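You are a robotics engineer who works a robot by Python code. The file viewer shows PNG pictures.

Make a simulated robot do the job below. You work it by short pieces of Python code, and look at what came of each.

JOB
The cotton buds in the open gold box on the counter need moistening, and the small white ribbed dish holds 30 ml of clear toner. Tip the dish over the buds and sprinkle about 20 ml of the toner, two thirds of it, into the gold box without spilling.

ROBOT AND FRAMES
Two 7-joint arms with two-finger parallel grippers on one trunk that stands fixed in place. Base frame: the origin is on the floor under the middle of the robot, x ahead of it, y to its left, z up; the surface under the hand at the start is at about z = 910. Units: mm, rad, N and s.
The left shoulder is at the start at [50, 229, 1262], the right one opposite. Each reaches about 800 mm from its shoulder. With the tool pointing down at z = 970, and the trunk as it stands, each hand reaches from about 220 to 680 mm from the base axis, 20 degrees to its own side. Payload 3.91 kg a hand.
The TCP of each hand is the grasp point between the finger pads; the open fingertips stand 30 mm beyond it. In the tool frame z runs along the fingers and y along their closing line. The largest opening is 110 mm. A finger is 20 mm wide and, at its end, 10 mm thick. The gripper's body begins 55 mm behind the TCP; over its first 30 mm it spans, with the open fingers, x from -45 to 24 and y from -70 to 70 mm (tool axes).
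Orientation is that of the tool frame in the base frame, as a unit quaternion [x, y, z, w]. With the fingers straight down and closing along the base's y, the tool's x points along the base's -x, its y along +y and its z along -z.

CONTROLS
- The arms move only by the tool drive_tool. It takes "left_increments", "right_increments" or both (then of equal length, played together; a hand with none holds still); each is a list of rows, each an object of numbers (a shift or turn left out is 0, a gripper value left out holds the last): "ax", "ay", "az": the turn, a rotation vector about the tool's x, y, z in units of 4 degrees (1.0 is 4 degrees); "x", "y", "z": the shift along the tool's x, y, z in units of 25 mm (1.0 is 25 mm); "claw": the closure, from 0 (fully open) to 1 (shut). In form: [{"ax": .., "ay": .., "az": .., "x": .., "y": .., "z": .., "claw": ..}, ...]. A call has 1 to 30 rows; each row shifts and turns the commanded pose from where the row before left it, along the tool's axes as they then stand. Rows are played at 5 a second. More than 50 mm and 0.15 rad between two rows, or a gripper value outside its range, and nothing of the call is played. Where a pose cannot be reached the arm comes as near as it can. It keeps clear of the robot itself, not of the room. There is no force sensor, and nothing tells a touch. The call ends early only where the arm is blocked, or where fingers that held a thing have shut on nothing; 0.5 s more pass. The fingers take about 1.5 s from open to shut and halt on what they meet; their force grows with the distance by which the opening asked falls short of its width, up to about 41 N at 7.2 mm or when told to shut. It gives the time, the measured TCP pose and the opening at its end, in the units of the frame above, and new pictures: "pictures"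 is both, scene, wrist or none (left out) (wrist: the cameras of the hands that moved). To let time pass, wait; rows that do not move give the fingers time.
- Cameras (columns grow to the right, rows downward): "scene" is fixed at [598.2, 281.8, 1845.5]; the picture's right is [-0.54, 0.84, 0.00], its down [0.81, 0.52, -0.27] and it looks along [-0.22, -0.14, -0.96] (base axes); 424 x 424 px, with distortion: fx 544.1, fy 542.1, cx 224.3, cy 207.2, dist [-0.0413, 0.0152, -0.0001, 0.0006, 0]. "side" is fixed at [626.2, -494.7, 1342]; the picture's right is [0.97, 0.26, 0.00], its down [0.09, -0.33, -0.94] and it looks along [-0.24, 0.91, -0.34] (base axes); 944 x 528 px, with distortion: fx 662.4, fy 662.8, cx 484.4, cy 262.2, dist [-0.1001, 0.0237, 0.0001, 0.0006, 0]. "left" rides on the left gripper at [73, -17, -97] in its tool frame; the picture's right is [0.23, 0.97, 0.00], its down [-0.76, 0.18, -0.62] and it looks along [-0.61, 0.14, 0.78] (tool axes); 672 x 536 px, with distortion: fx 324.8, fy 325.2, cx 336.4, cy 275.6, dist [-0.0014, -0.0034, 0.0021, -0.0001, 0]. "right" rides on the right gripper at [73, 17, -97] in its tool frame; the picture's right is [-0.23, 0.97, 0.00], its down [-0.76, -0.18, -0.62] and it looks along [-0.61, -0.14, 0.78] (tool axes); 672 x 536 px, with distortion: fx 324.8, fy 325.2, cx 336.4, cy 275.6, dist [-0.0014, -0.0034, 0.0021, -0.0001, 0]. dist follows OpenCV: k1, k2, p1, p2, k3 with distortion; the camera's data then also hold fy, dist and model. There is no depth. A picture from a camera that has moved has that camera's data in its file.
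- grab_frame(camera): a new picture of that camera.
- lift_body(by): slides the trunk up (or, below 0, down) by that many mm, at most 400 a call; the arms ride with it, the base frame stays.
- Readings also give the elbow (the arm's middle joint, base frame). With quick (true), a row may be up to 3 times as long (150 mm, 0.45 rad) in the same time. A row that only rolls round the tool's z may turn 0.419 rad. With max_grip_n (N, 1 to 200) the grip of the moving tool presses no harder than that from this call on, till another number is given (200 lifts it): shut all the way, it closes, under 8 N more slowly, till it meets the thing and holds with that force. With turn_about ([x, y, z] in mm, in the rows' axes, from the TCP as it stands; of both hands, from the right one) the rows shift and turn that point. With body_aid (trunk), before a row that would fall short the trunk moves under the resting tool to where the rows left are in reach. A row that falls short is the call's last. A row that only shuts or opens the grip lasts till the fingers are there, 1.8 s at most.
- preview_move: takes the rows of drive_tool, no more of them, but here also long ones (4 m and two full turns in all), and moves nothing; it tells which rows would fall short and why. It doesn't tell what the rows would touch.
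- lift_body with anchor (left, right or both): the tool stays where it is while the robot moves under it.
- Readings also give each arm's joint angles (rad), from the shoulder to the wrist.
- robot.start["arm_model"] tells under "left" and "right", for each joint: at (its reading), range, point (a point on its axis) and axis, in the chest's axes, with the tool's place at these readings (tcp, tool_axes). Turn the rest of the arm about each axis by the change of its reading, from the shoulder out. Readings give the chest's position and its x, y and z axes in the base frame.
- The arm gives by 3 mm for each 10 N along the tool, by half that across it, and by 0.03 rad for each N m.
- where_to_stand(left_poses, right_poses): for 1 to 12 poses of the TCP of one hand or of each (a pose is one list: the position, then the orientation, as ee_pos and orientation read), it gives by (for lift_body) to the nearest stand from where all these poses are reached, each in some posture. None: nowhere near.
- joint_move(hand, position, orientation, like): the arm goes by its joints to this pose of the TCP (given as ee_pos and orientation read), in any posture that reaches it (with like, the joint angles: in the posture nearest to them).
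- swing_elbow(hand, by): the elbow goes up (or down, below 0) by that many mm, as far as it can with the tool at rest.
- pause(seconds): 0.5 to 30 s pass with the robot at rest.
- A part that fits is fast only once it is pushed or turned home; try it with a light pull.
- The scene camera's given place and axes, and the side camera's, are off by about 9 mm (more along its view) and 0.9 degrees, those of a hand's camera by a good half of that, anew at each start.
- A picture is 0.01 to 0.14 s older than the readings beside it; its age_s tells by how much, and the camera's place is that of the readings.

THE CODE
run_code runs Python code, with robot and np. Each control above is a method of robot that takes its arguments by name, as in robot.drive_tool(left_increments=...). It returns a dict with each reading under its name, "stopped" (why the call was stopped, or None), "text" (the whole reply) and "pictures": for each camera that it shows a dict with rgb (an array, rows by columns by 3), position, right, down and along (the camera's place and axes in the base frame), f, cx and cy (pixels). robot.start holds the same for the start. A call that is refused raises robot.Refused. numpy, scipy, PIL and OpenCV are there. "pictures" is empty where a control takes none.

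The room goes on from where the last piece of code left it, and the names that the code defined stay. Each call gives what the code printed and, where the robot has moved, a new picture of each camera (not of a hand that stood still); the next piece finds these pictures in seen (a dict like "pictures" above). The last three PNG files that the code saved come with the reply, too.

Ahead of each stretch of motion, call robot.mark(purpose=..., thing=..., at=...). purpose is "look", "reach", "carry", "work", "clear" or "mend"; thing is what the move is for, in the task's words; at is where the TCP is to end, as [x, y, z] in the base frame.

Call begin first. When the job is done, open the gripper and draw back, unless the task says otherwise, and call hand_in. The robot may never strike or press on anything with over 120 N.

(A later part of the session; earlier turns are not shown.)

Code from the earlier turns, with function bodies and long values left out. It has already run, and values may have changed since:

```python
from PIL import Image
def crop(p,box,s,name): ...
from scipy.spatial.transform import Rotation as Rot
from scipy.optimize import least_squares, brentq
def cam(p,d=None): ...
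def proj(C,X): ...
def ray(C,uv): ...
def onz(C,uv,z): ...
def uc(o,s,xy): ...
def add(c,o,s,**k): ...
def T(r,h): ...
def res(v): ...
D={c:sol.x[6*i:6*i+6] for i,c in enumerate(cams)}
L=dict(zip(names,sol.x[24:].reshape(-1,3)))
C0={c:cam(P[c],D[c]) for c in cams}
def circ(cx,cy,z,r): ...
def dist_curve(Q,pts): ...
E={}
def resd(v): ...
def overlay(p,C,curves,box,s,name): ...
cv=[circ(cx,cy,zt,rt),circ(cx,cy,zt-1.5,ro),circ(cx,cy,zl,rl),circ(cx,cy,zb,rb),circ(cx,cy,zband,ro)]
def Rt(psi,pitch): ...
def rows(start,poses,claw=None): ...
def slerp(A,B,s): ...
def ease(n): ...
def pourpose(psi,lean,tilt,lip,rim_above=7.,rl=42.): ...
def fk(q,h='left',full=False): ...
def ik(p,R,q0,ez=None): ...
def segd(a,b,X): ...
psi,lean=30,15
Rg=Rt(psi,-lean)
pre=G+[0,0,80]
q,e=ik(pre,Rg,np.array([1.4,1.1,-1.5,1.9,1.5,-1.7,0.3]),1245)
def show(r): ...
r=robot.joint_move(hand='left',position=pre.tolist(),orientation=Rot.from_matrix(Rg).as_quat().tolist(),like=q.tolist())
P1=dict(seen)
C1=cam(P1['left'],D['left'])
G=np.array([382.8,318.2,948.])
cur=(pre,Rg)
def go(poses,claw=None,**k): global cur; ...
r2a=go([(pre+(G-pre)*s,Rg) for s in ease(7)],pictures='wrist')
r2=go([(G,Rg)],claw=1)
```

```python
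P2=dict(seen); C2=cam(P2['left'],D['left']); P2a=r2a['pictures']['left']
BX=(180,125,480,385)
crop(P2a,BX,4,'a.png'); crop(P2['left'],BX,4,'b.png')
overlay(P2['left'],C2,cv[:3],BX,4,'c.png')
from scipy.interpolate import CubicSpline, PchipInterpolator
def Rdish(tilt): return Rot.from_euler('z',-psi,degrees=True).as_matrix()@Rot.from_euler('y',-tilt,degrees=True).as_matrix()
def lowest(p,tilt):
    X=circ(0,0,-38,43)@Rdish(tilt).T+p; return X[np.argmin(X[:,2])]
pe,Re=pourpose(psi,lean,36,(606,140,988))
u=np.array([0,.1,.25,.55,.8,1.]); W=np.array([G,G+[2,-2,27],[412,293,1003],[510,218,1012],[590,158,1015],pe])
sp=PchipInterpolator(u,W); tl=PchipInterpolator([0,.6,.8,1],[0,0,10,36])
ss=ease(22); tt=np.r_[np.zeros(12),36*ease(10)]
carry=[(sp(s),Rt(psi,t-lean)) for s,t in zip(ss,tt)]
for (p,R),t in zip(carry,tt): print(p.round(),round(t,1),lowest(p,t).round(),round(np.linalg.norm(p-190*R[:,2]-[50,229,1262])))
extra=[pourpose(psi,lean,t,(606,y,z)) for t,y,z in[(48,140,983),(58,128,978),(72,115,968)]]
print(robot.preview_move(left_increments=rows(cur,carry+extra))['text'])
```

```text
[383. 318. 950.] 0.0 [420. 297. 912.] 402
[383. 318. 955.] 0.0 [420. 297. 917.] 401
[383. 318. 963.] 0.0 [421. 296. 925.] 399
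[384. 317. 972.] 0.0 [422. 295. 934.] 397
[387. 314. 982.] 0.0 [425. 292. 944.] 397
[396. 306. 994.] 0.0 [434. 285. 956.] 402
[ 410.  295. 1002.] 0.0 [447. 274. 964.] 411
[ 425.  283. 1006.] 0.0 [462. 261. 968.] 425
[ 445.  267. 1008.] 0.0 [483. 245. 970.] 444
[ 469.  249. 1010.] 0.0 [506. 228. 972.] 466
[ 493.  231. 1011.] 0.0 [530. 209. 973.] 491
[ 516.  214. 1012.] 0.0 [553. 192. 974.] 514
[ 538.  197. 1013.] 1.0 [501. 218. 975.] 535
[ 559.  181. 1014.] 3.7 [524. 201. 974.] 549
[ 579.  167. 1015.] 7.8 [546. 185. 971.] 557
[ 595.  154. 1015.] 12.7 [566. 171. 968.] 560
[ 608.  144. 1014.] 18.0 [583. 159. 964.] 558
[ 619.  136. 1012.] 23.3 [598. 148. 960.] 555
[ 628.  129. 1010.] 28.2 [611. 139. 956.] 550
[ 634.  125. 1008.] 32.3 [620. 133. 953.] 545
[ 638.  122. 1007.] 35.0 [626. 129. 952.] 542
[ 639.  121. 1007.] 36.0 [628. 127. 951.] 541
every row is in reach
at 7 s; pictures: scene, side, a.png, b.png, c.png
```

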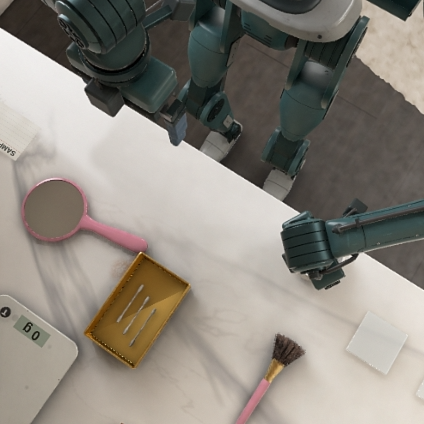

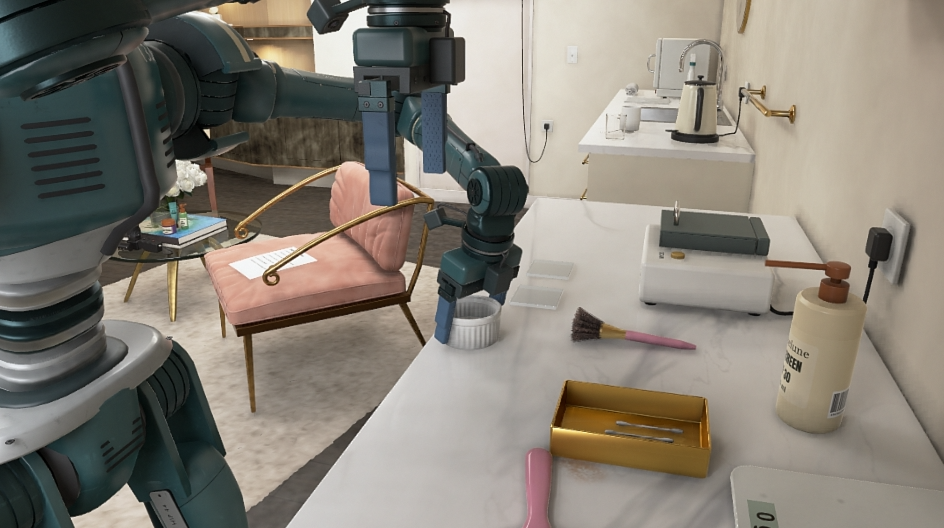

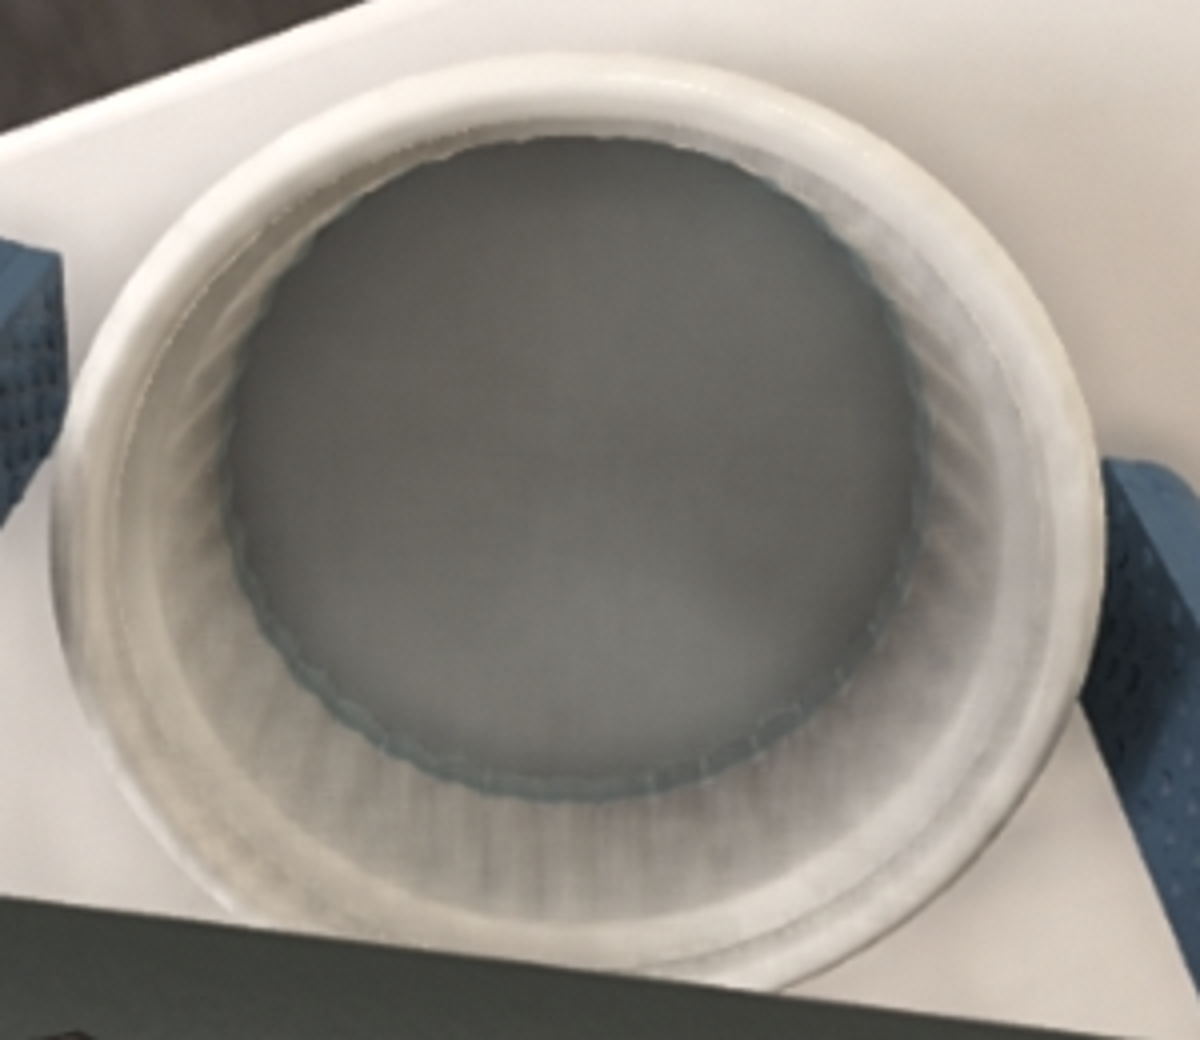

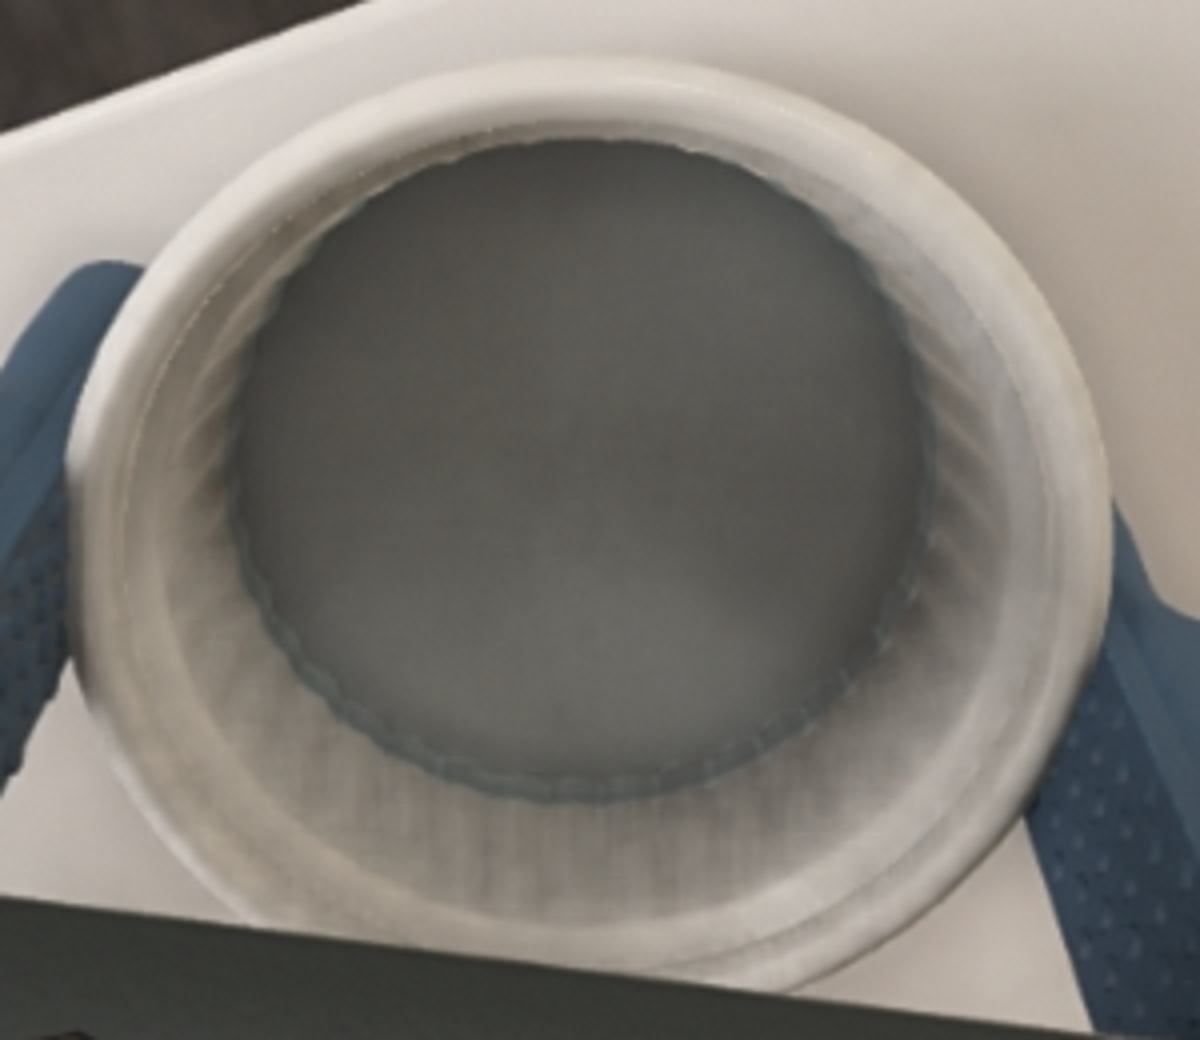

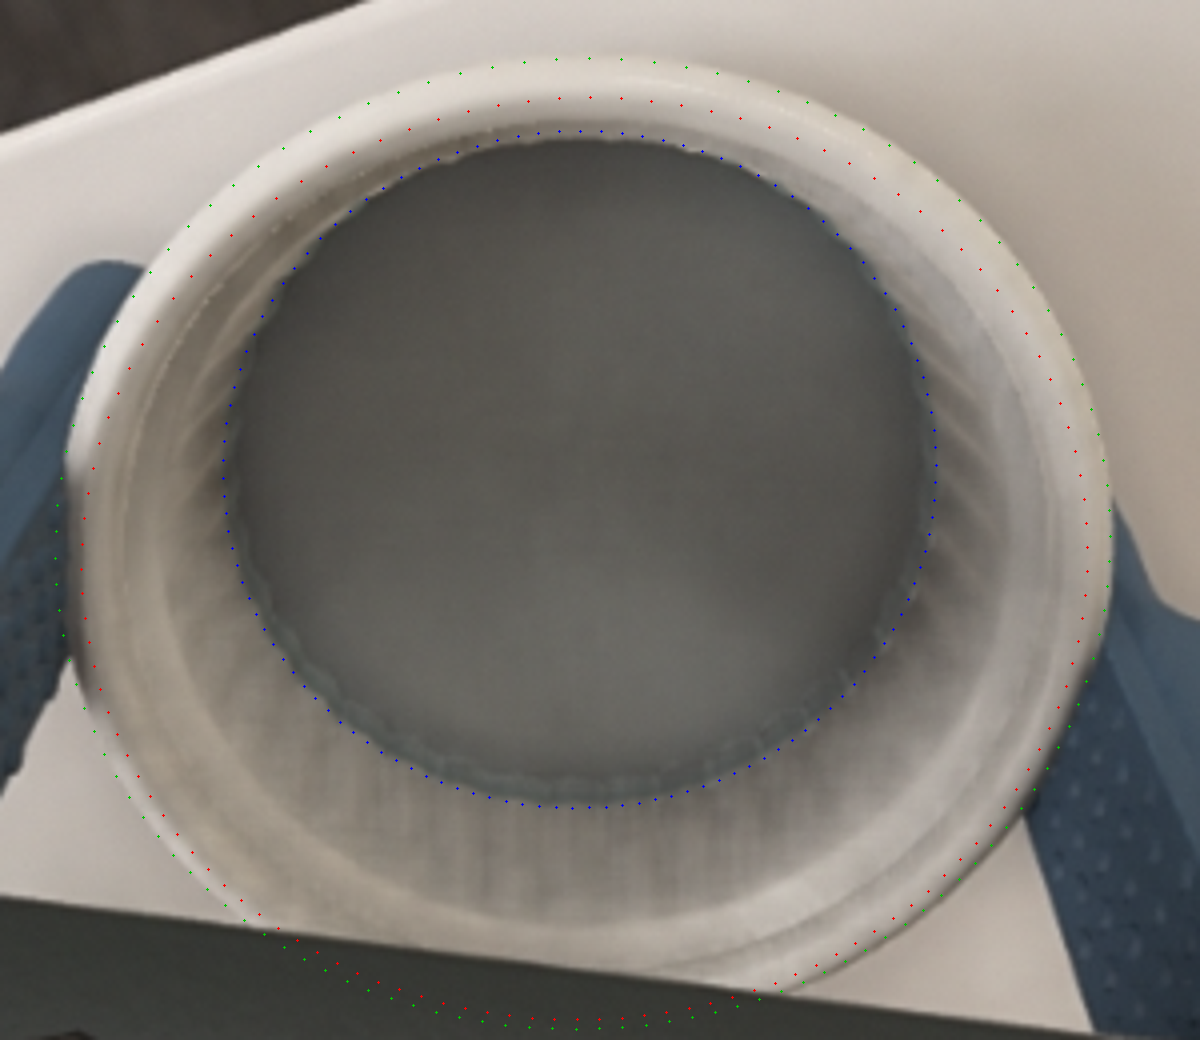

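```python
robot.mark(purpose='carry',thing='small white ribbed dish',at=pe.tolist())
r3=go(carry)
```

```text
t 11.8 stop None pos [ 637.9  122.2 1007.4] err [-1.1  1.2  0.4] [-0.08 -0.1  -0.16] gap 87.3 [1.374, 0.405, -1.471, 1.107, 1.33, -1.147, 0.194] [338.0, 331.6, 1207.5]
at 12 s; pictures: scene, left, side
```

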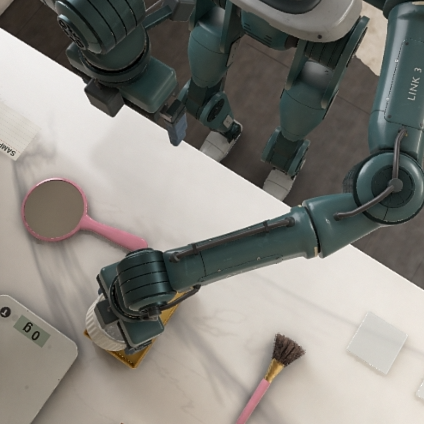

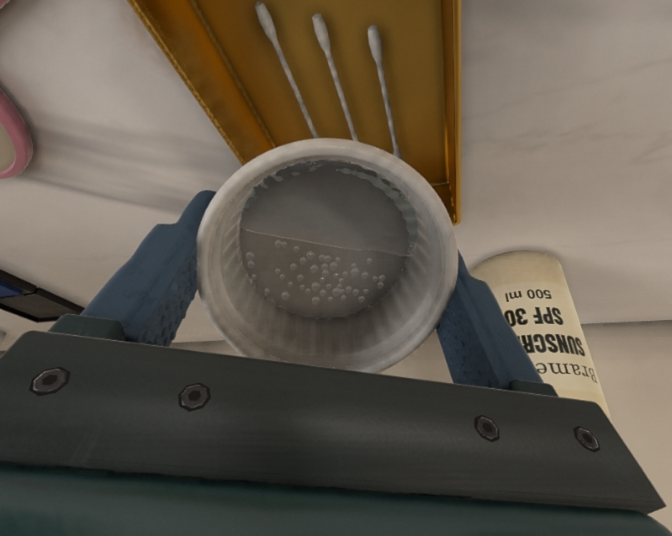

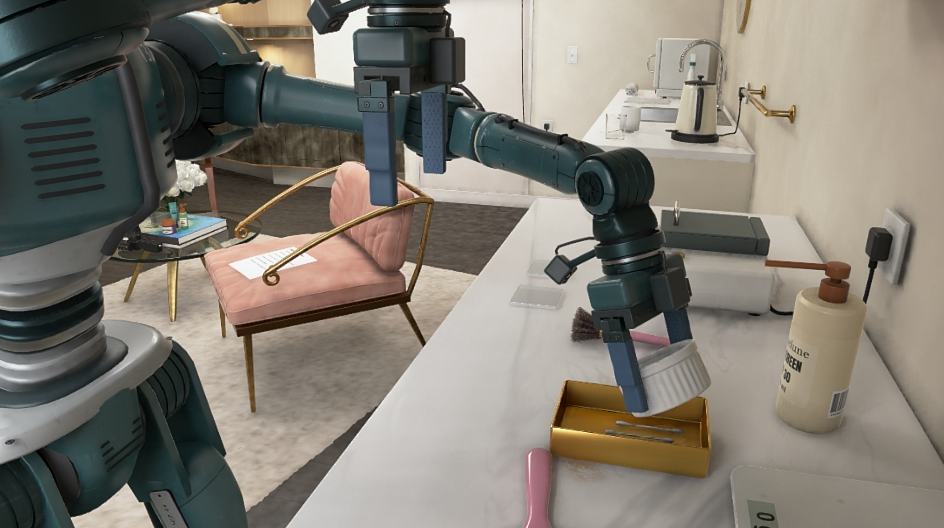

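```python
P3=dict(seen)
def enh(p,box,s,name,lo=None,hi=None):
    a=np.array(Image.fromarray(p['rgb']).crop(box).resize(((box[2]-box[0])*s,(box[3]-box[1])*s),Image.BICUBIC)).astype(float)
    lo=np.percentile(a,.5) if lo is None else lo; hi=np.percentile(a,99.7) if hi is None else hi
    Image.fromarray(np.clip((a-lo)/(hi-lo)*255,0,255).astype('uint8')).save(name)
enh(P3['left'],BX,4,'a.png',30,150)
# refit the dish from the three wrist views before the grip
C2a=cam(P2a,D['left']); CC=dict(C0); CC['l1']=C1; CC['l2']=C2a
E2={'out':[E['out'][0],('l1',uc((230,125),6,[(72,540),(95,400),(550,1004),(700,982),(850,900),(970,750),(1026,540),(990,360),(880,200),(720,100),(550,70)])),
 ('l2',uc(BX[:2],4,[(50,540),(70,400),(75,690),(220,905),(800,985),(940,900),(1050,755),(1106,540),(1075,370),(980,230),(820,103),(600,52),(400,85)]))],
 'liq':[E['liq'][0],E['liq'][2],E['liq'][3],('l1',uc((230,125),6,[(200,480),(225,355),(300,245),(410,172),(540,149),(670,168),(790,240),(870,360),(896,480),(873,620),(790,745),(680,815),(550,839),(400,805),(290,725),(222,615)])),
 ('l2',uc(BX[:2],4,[(222,470),(250,330),(340,213),(450,157),(580,137),(700,153),(810,208),(895,320),(930,450),(900,600),(810,720),(700,783),(570,802),(440,778),(330,708),(250,600)]))]}
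def resd2(v):
    cx,cy,zo,ro,zl,rl=v; r=[]
    for k,(z,rr) in dict(out=(zo,ro),liq=(zl,rl)).items():
        for c,pts in E2[k]: r+=list(dist_curve(proj(CC[c],circ(cx,cy,z,rr)),pts))
    return np.array(r)
s3=least_squares(resd2,[382,318,953,45,924,38],loss='soft_l1',f_scale=0.5,diff_step=1e-5); print(s3.x.round(2),np.sqrt(np.mean(s3.fun**2)))
C3=cam(P3['left'],D['left'])
bx=np.vstack([np.linspace(L[a],L[b],30) for a,b in['AB','BC','CD','DA']]); bd=np.vstack([np.linspace(L['n%d'%i],L['f%d'%i],20) for i in(1,2,3)])
overlay(P3['left'],C3,[bx,bd],(0,0,672,400),2,'b.png')
```

```text
[382.28 318.12 953.28  45.16 923.56  37.82] 0.90430466287059
at 12 s; pictures: a.png, b.png
```

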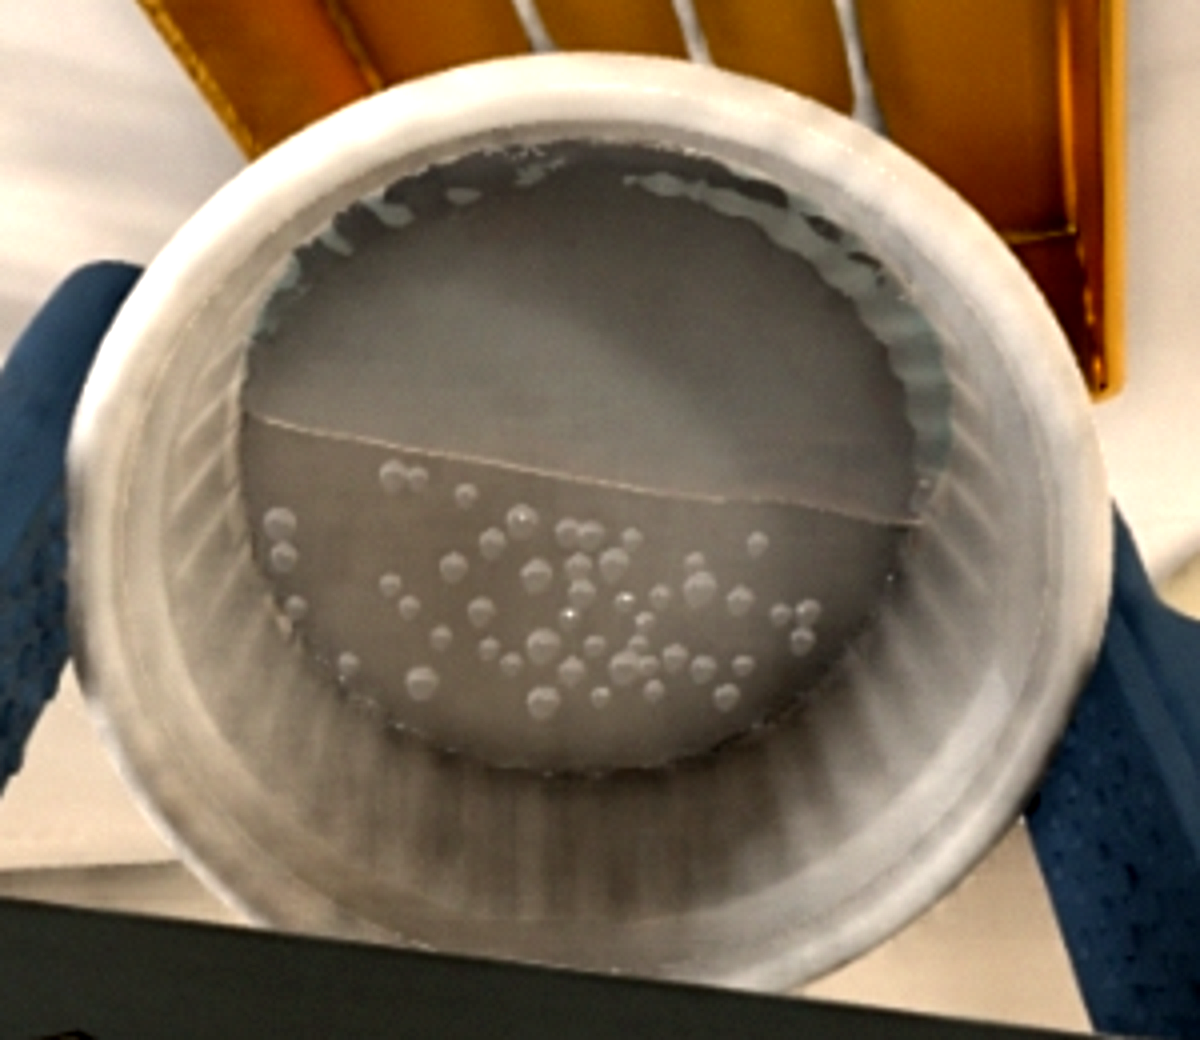

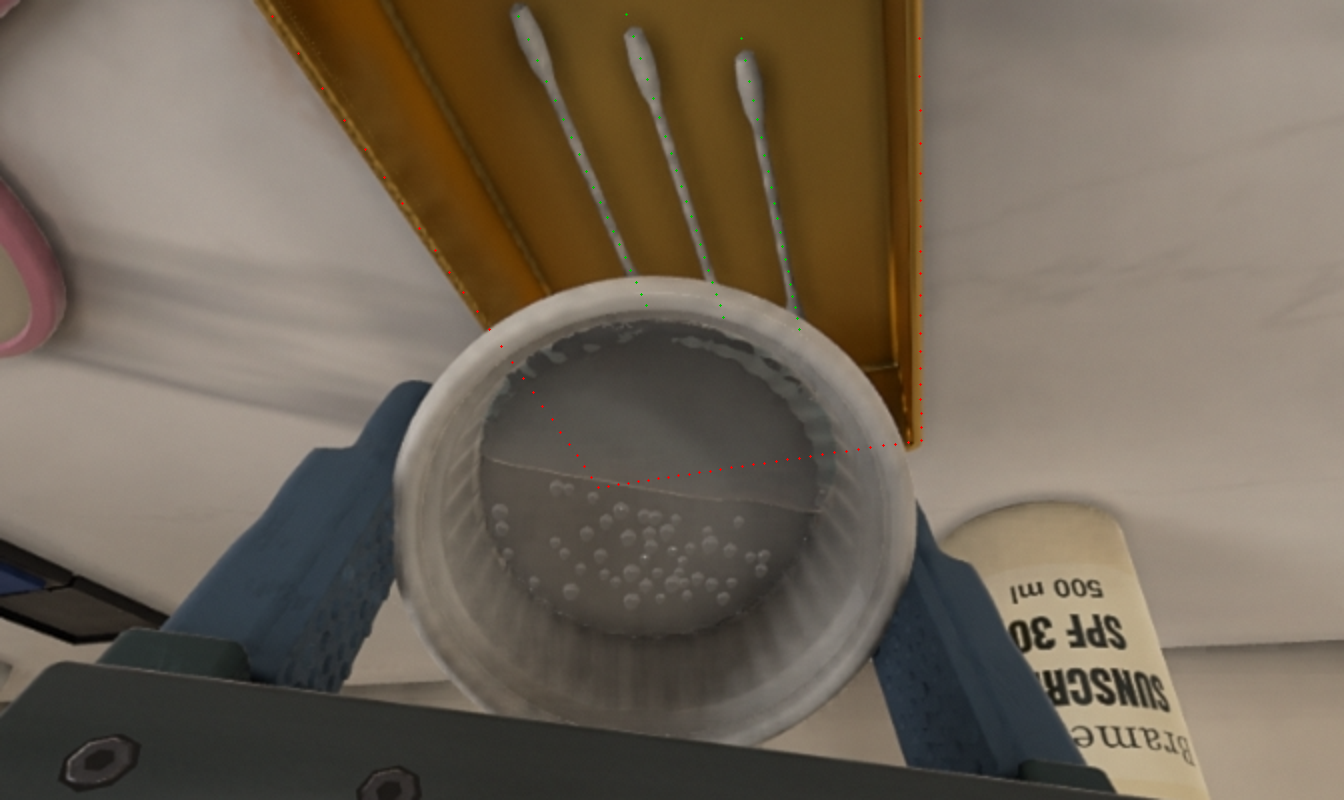

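```python
# dish frame = world frame at the moment of the grip (camera C2)
liq2=uc(BX[:2],4,[(228,470),(255,335),(345,216),(455,159),(585,139),(705,155),(815,210),(900,322),(936,452),(906,602),(815,722),(705,785),(575,804),(445,780),(335,710),(255,602)])
f=least_squares(lambda v:dist_curve(proj(C2,circ(v[0],v[1],923.6,v[2])),liq2),[382,318,38],diff_step=1e-5); print('liq',f.x.round(2)); dc=f.x[:2]
flo=uc(BX[:2],4,[(242,450),(262,570),(330,675),(440,748),(570,773),(700,757),(810,695),(890,590),(915,520)])
f=least_squares(lambda v:dist_curve(proj(C2,circ(*dc,v[0],v[1])),flo),[917,37],diff_step=1e-5); print('floor',f.x.round(2),f.fun.round(1))
for nm,pts in dict(step=[(125,540),(150,400),(205,300),(330,195),(480,135),(600,120),(850,215),(990,360),(1048,500),(1040,650),(950,820),(800,930)],ribtop=[(165,540),(190,690),(300,835),(450,910),(590,926),(750,895),(900,790),(990,640),(1008,500)]).items():
    f=least_squares(lambda v:dist_curve(proj(C2,circ(*dc,v[0],v[1])),uc(BX[:2],4,pts)),[950,41],diff_step=1e-5); print(nm,f.x.round(2),f.fun.round(1))
gx,gy=np.meshgrid(np.arange(-44,44,.2)+.1,np.arange(-44,44,.2)+.1); gr=np.hypot(gx,gy)
def vol(prof,tilt,s):
    # s: place of the toner's edge on the floor, from the centre toward the lip
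    rr,zz=np.array(prof).T; zb=np.interp(gr,rr,zz); m=gr<rr[-1]
    return (np.clip(np.minimum((gx-s)*np.tan(np.radians(tilt)),zz[-1]+5)-zb,0,None)*m).sum()*.04/1000
def cap(prof,tilt,head=0):
    t=np.radians(tilt); return vol(prof,tilt,prof[-1][0]-prof[-1][1]/np.tan(t)-head/np.sin(t))
ed=np.array([-np.cos(np.radians(psi)),np.sin(np.radians(psi))]); el=np.array([ed[1],-ed[0]])
def edge_s(pts,zf):
    X=onz(C2,uc(BX[:2],4,pts),zf)[:,:2]-dc; return X@ed,X@el
pts=[(270,421),(350,437),(430,453),(510,468),(590,483),(670,496),(750,499),(830,510),(890,521)]
for zf in(916,917,918):
    s,l=edge_s(pts,zf); prof=[(37.2,0),(37.8,6.7),(39.6,946-zf),(41.5,955-zf)]
    print(zf,s.round(1),l.round(0),vol(prof,36,s.mean()))
prof=[(37.2,0),(37.8,6.7),(39.6,29),(41.5,38)]
for t in range(42,76,2): print(t,[round(cap(prof,t,h),1) for h in(0,1,2,3)],'s10',round(brentq(lambda s:vol(prof,t,s)-10,-30,40),1))
```

```text
liq [382.37 318.44  37.79]
floor [916.99  37.95] [ 0.6 -0.  -0.1  0.3  1.1 -0.2 -0.7 -0.4 -0.5]
step [951.28  40.45] [ 0.5 -1.3 -2.2 -1.  -0.7 -1.3  3.9  3.3  0.2 -0.5 -0.8 -0. ]
ribtop [945.41  38.63] [ 0.4 -1.2 -1.4 -0.3  0.5  0.2  1.   0.7  0.1]
916 [0.5 0.4 0.2 0.2 0.1 0.3 1.7 2.2 2.2] [-35. -26. -18.  -9.   1.  10.  19.  28.  36.] 25.377232959147392
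917 [0.9 0.7 0.5 0.5 0.5 0.7 2.  2.5 2.5] [-35. -26. -18.  -9.   0.  10.  19.  28.  35.] 24.88512252587238
918 [1.2 1.  0.9 0.8 0.8 1.  2.3 2.8 2.8] [-35. -26. -18.  -9.   0.   9.  18.  28.  35.] 24.400421900967547
42 [np.float64(35.6), np.float64(39.0), np.float64(42.7), np.float64(46.5)] s10 14.8
44 [np.float64(31.9), np.float64(35.2), np.float64(38.6), np.float64(42.2)] s10 15.5
46 [np.float64(28.6), np.float64(31.6), np.float64(34.9), np.float64(38.3)] s10 16.2
48 [np.float64(25.5), np.float64(28.4), np.float64(31.5), np.float64(34.7)] s10 16.8
50 [np.float64(22.7), np.float64(25.4), np.float64(28.4), np.float64(31.4)] s10 17.5
52 [np.float64(20.1), np.float64(22.7), np.float64(25.5), np.float64(28.4)] s10 18.1
54 [np.float64(17.8), np.float64(20.2), np.float64(22.8), np.float64(25.6)] s10 18.8
56 [np.float64(15.6), np.float64(17.9), np.float64(20.4), np.float64(23.0)] s10 19.4
58 [np.float64(13.6), np.float64(15.8), np.float64(18.1), np.float64(20.6)] s10 20.0
60 [np.float64(11.8), np.float64(13.8), np.float64(16.0), np.float64(18.4)] s10 20.7
62 [np.float64(10.1), np.float64(12.0), np.float64(14.1), np.float64(16.4)] s10 21.3
64 [np.float64(8.5), np.float64(10.3), np.float64(12.3), np.float64(14.5)] s10 22.0
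66 [np.float64(7.1), np.float64(8.7), np.float64(10.6), np.float64(12.7)] s10 22.7
68 [np.float64(5.8), np.float64(7.3), np.float64(9.1), np.float64(11.1)] s10 23.5
70 [np.float64(4.6), np.float64(6.0), np.float64(7.7), np.float64(9.5)] s10 24.2
72 [np.float64(3.5), np.float64(4.8), np.float64(6.4), np.float64(8.1)] s10 25.0
74 [np.float64(2.5), np.float64(3.7), np.float64(5.2), np.float64(6.8)] s10 25.7
at 12 s; pictures: none, as the robot has not moved
```

```python
def waterline(tilt,s,zf=917.):
    a=np.linspace(-np.pi,np.pi,240); z=np.full_like(a,930.)
    for _ in range(8):
        r=np.interp(z,[917,923.6,945.4,951.3,955],[37.6,37.8,38.6,40.4,42]); z=zf+(r*np.cos(a)-s)*np.tan(np.radians(tilt))
    X=np.c_[dc+np.outer(r*np.cos(a),ed)+np.outer(r*np.sin(a),el),z]
    h=np.sqrt(37.6**2-s*s); l=np.linspace(-h,h,40)
    return np.vstack([X[(z>zf)&(z<956)],np.c_[dc+s*ed+np.outer(l,el),np.full(40,zf)]])
fr=[robot.grab_frame(camera='left') for _ in range(4)]; print([f['t'] for f in fr if 't' in f])
av=np.mean([f['pictures']['left']['rgb'] for f in fr],0)
pa=dict(rgb=np.clip((av-30)/120*255,0,255).astype('uint8'))
overlay(pa,C2,[waterline(36,0.8),waterline(36,-2.2)],(330,150,440,275),10,'a.png')
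overlay(pa,C2,[waterline(36,0.8),waterline(36,-2.2)],(220,145,330,260),10,'b.png')
crop(P3['side'],(540,300,740,490),6,'c.png')
```

```text
[]
at 13 s; pictures: a.png, b.png, c.png
```

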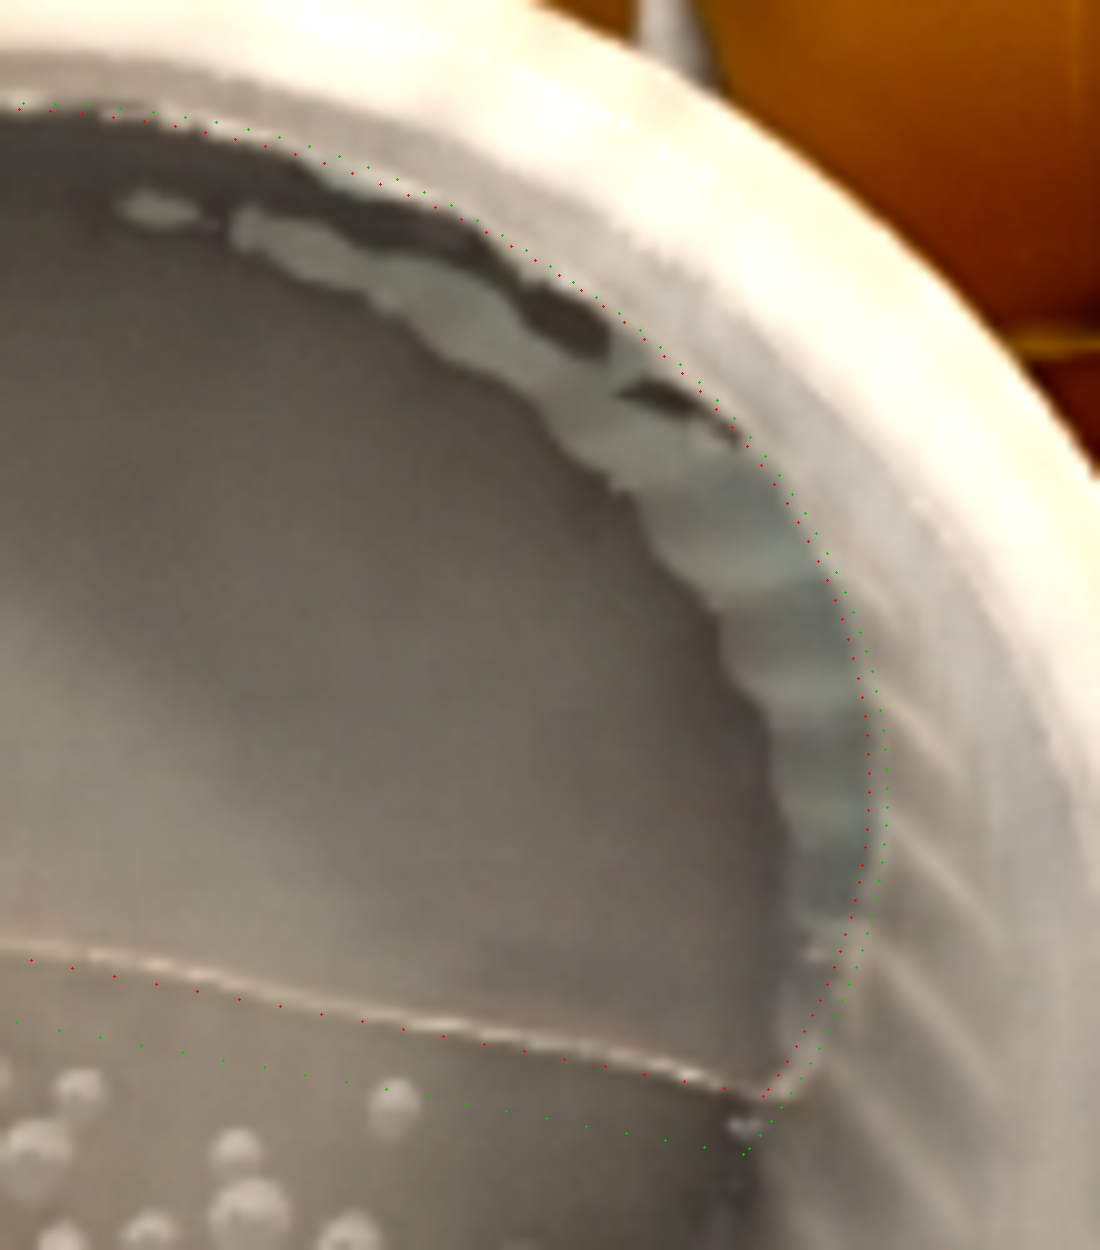

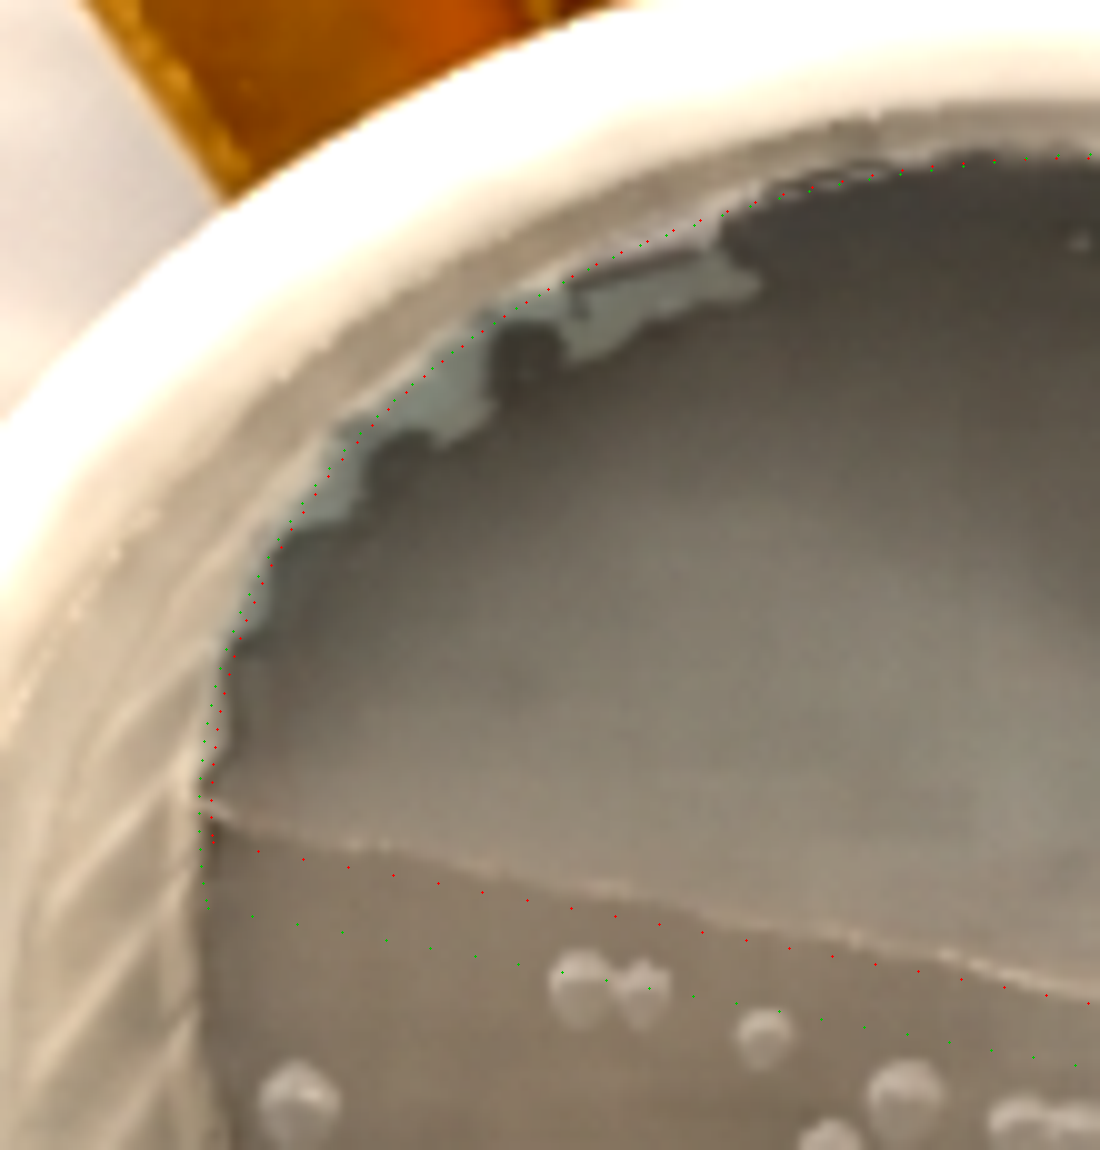

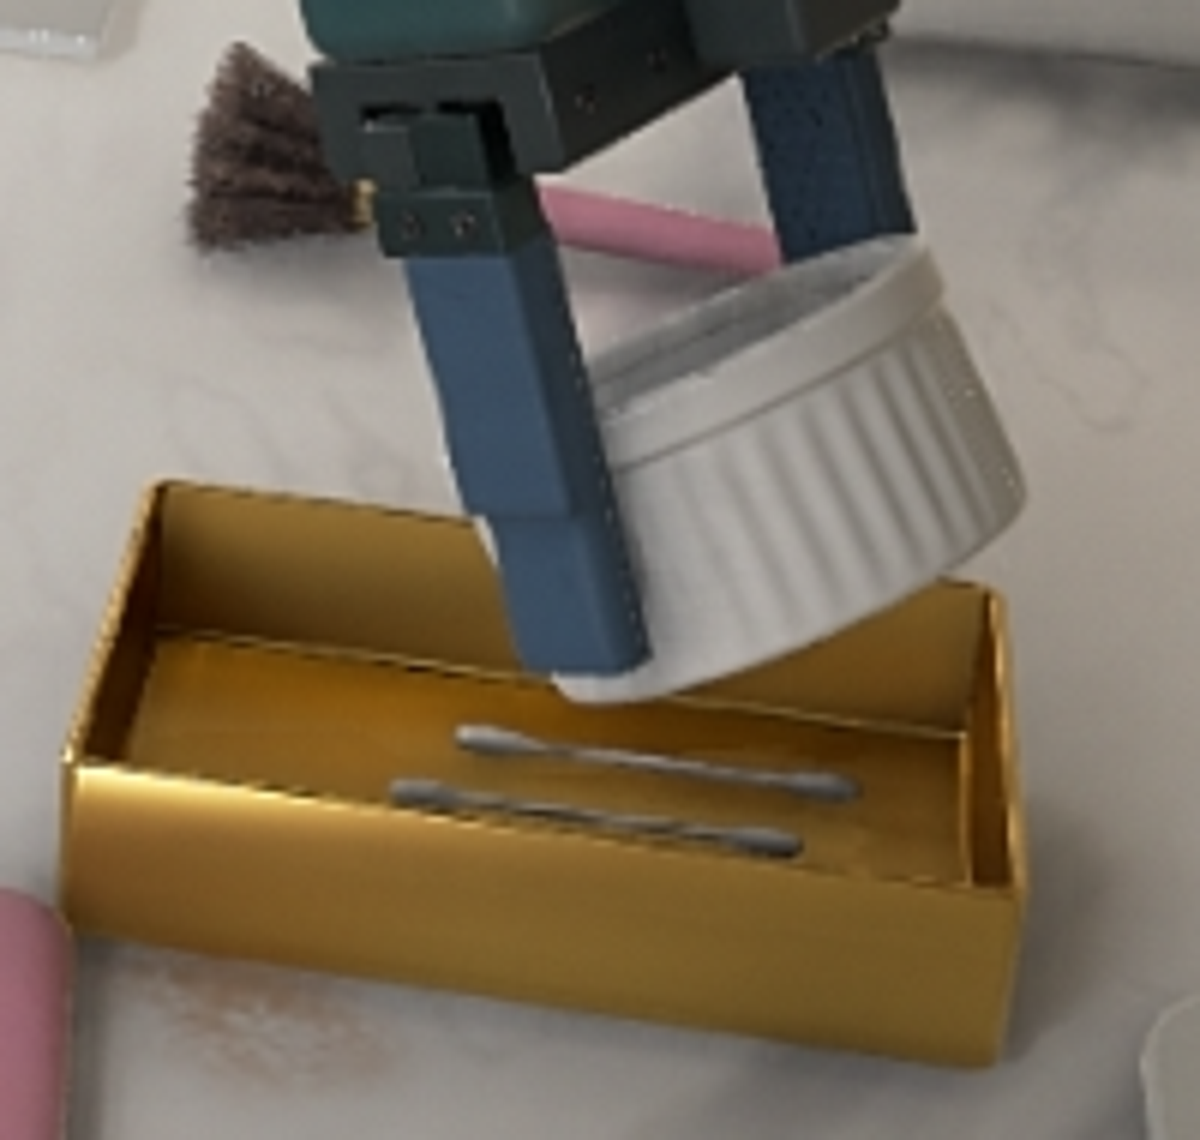

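```python
lipf=PchipInterpolator([36,46,56,65,72],np.array([(606,140,988),(608,140,983.5),(605,131,978),(601,118,972),(599,114,967)]))
def pp(t): return pourpose(psi,lean,t,lipf(t))
ts=list(PchipInterpolator([0,1,6,22,25],[36,36.8,45,58.6,60])(np.arange(1,26)))
robot.mark(purpose='work',thing='toner onto the cotton buds in the gold box',at=pp(66)[0].tolist())
r4=go([pp(t) for t in ts],pictures='both')
enh(r4['pictures']['left'],(180,0,480,385),3,'a.png',20,160)
```

```text
t 17.7 stop None pos [ 626.8  112.4 1007.6] err [ 0.1  0.9 -0.7] [-0.25  0.13 -0.05] gap 87.3 [1.222, 0.613, -1.428, 1.477, 0.949, -0.761, 0.494] [296.6, 390.0, 1174.7]
at 18 s; pictures: scene, left, side, a.png
```

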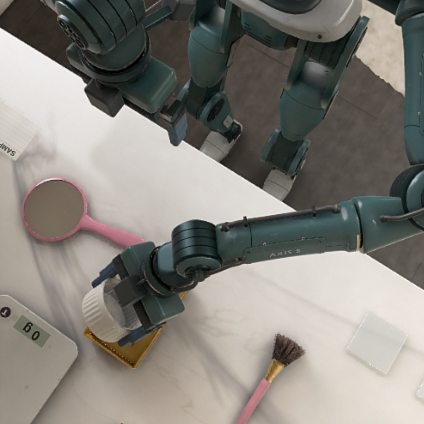

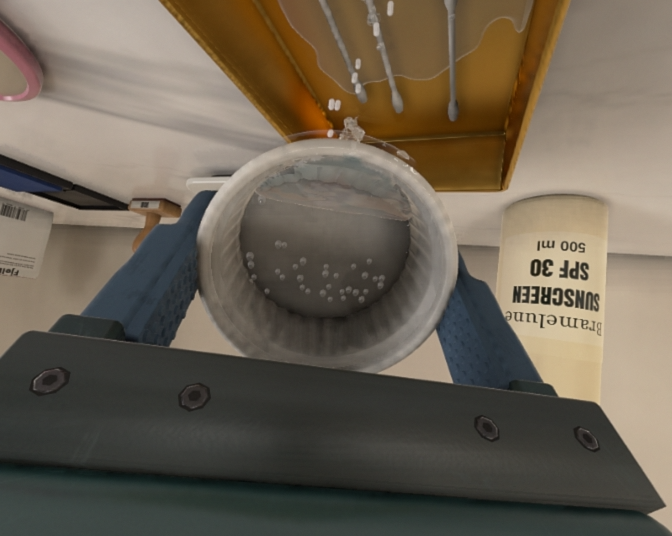

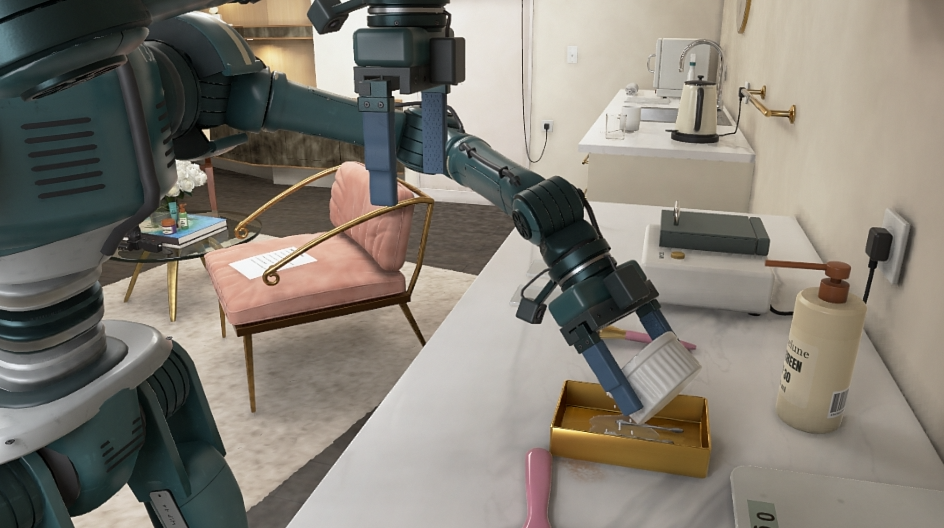

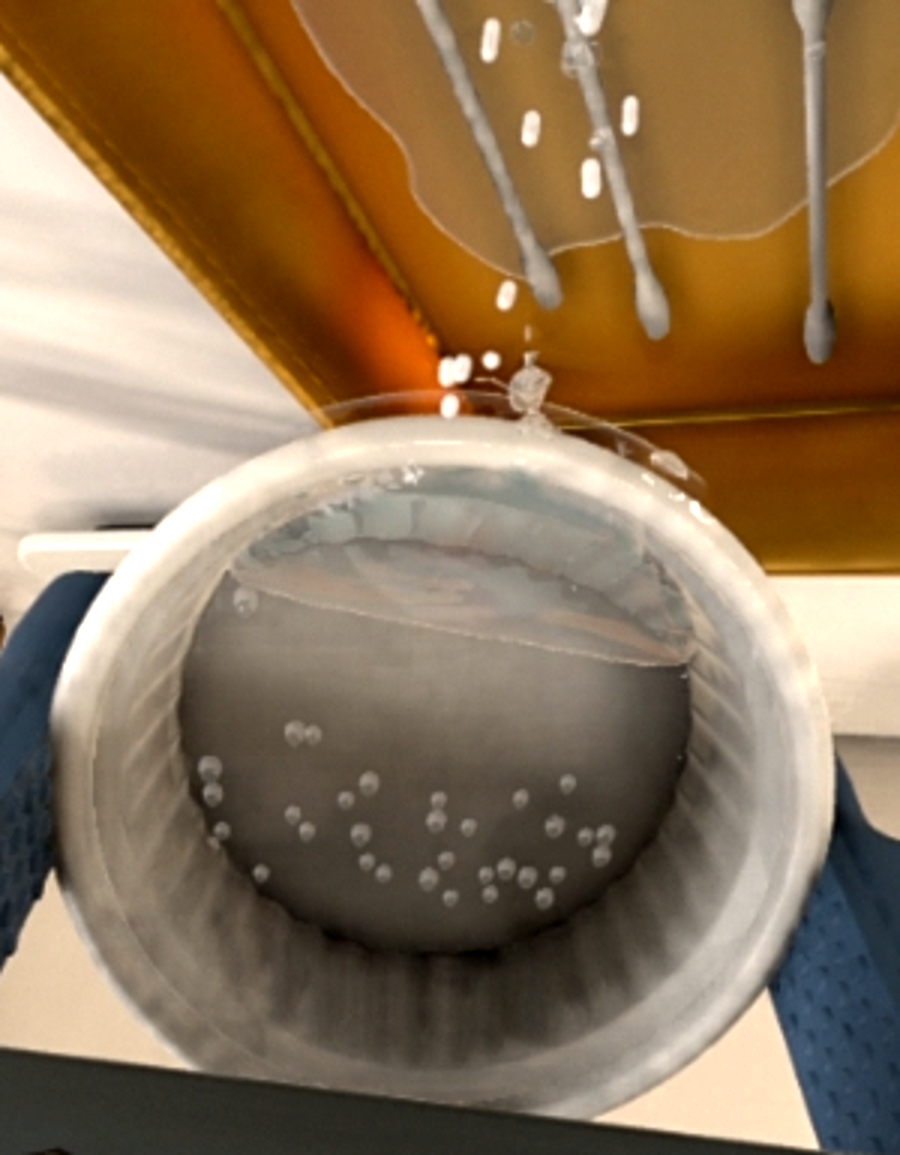

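```python
P4=dict(seen)
f4=robot.grab_frame(camera='left')['pictures']['left']
enh(f4,BX,4,'a.png',30,160); enh(f4,(160,0,580,230),3,'b.png',20,160)
crop(P4['side'],(540,320,740,490),6,'c.png')
```

```text
at 20 s; pictures: a.png, b.png, c.png
```

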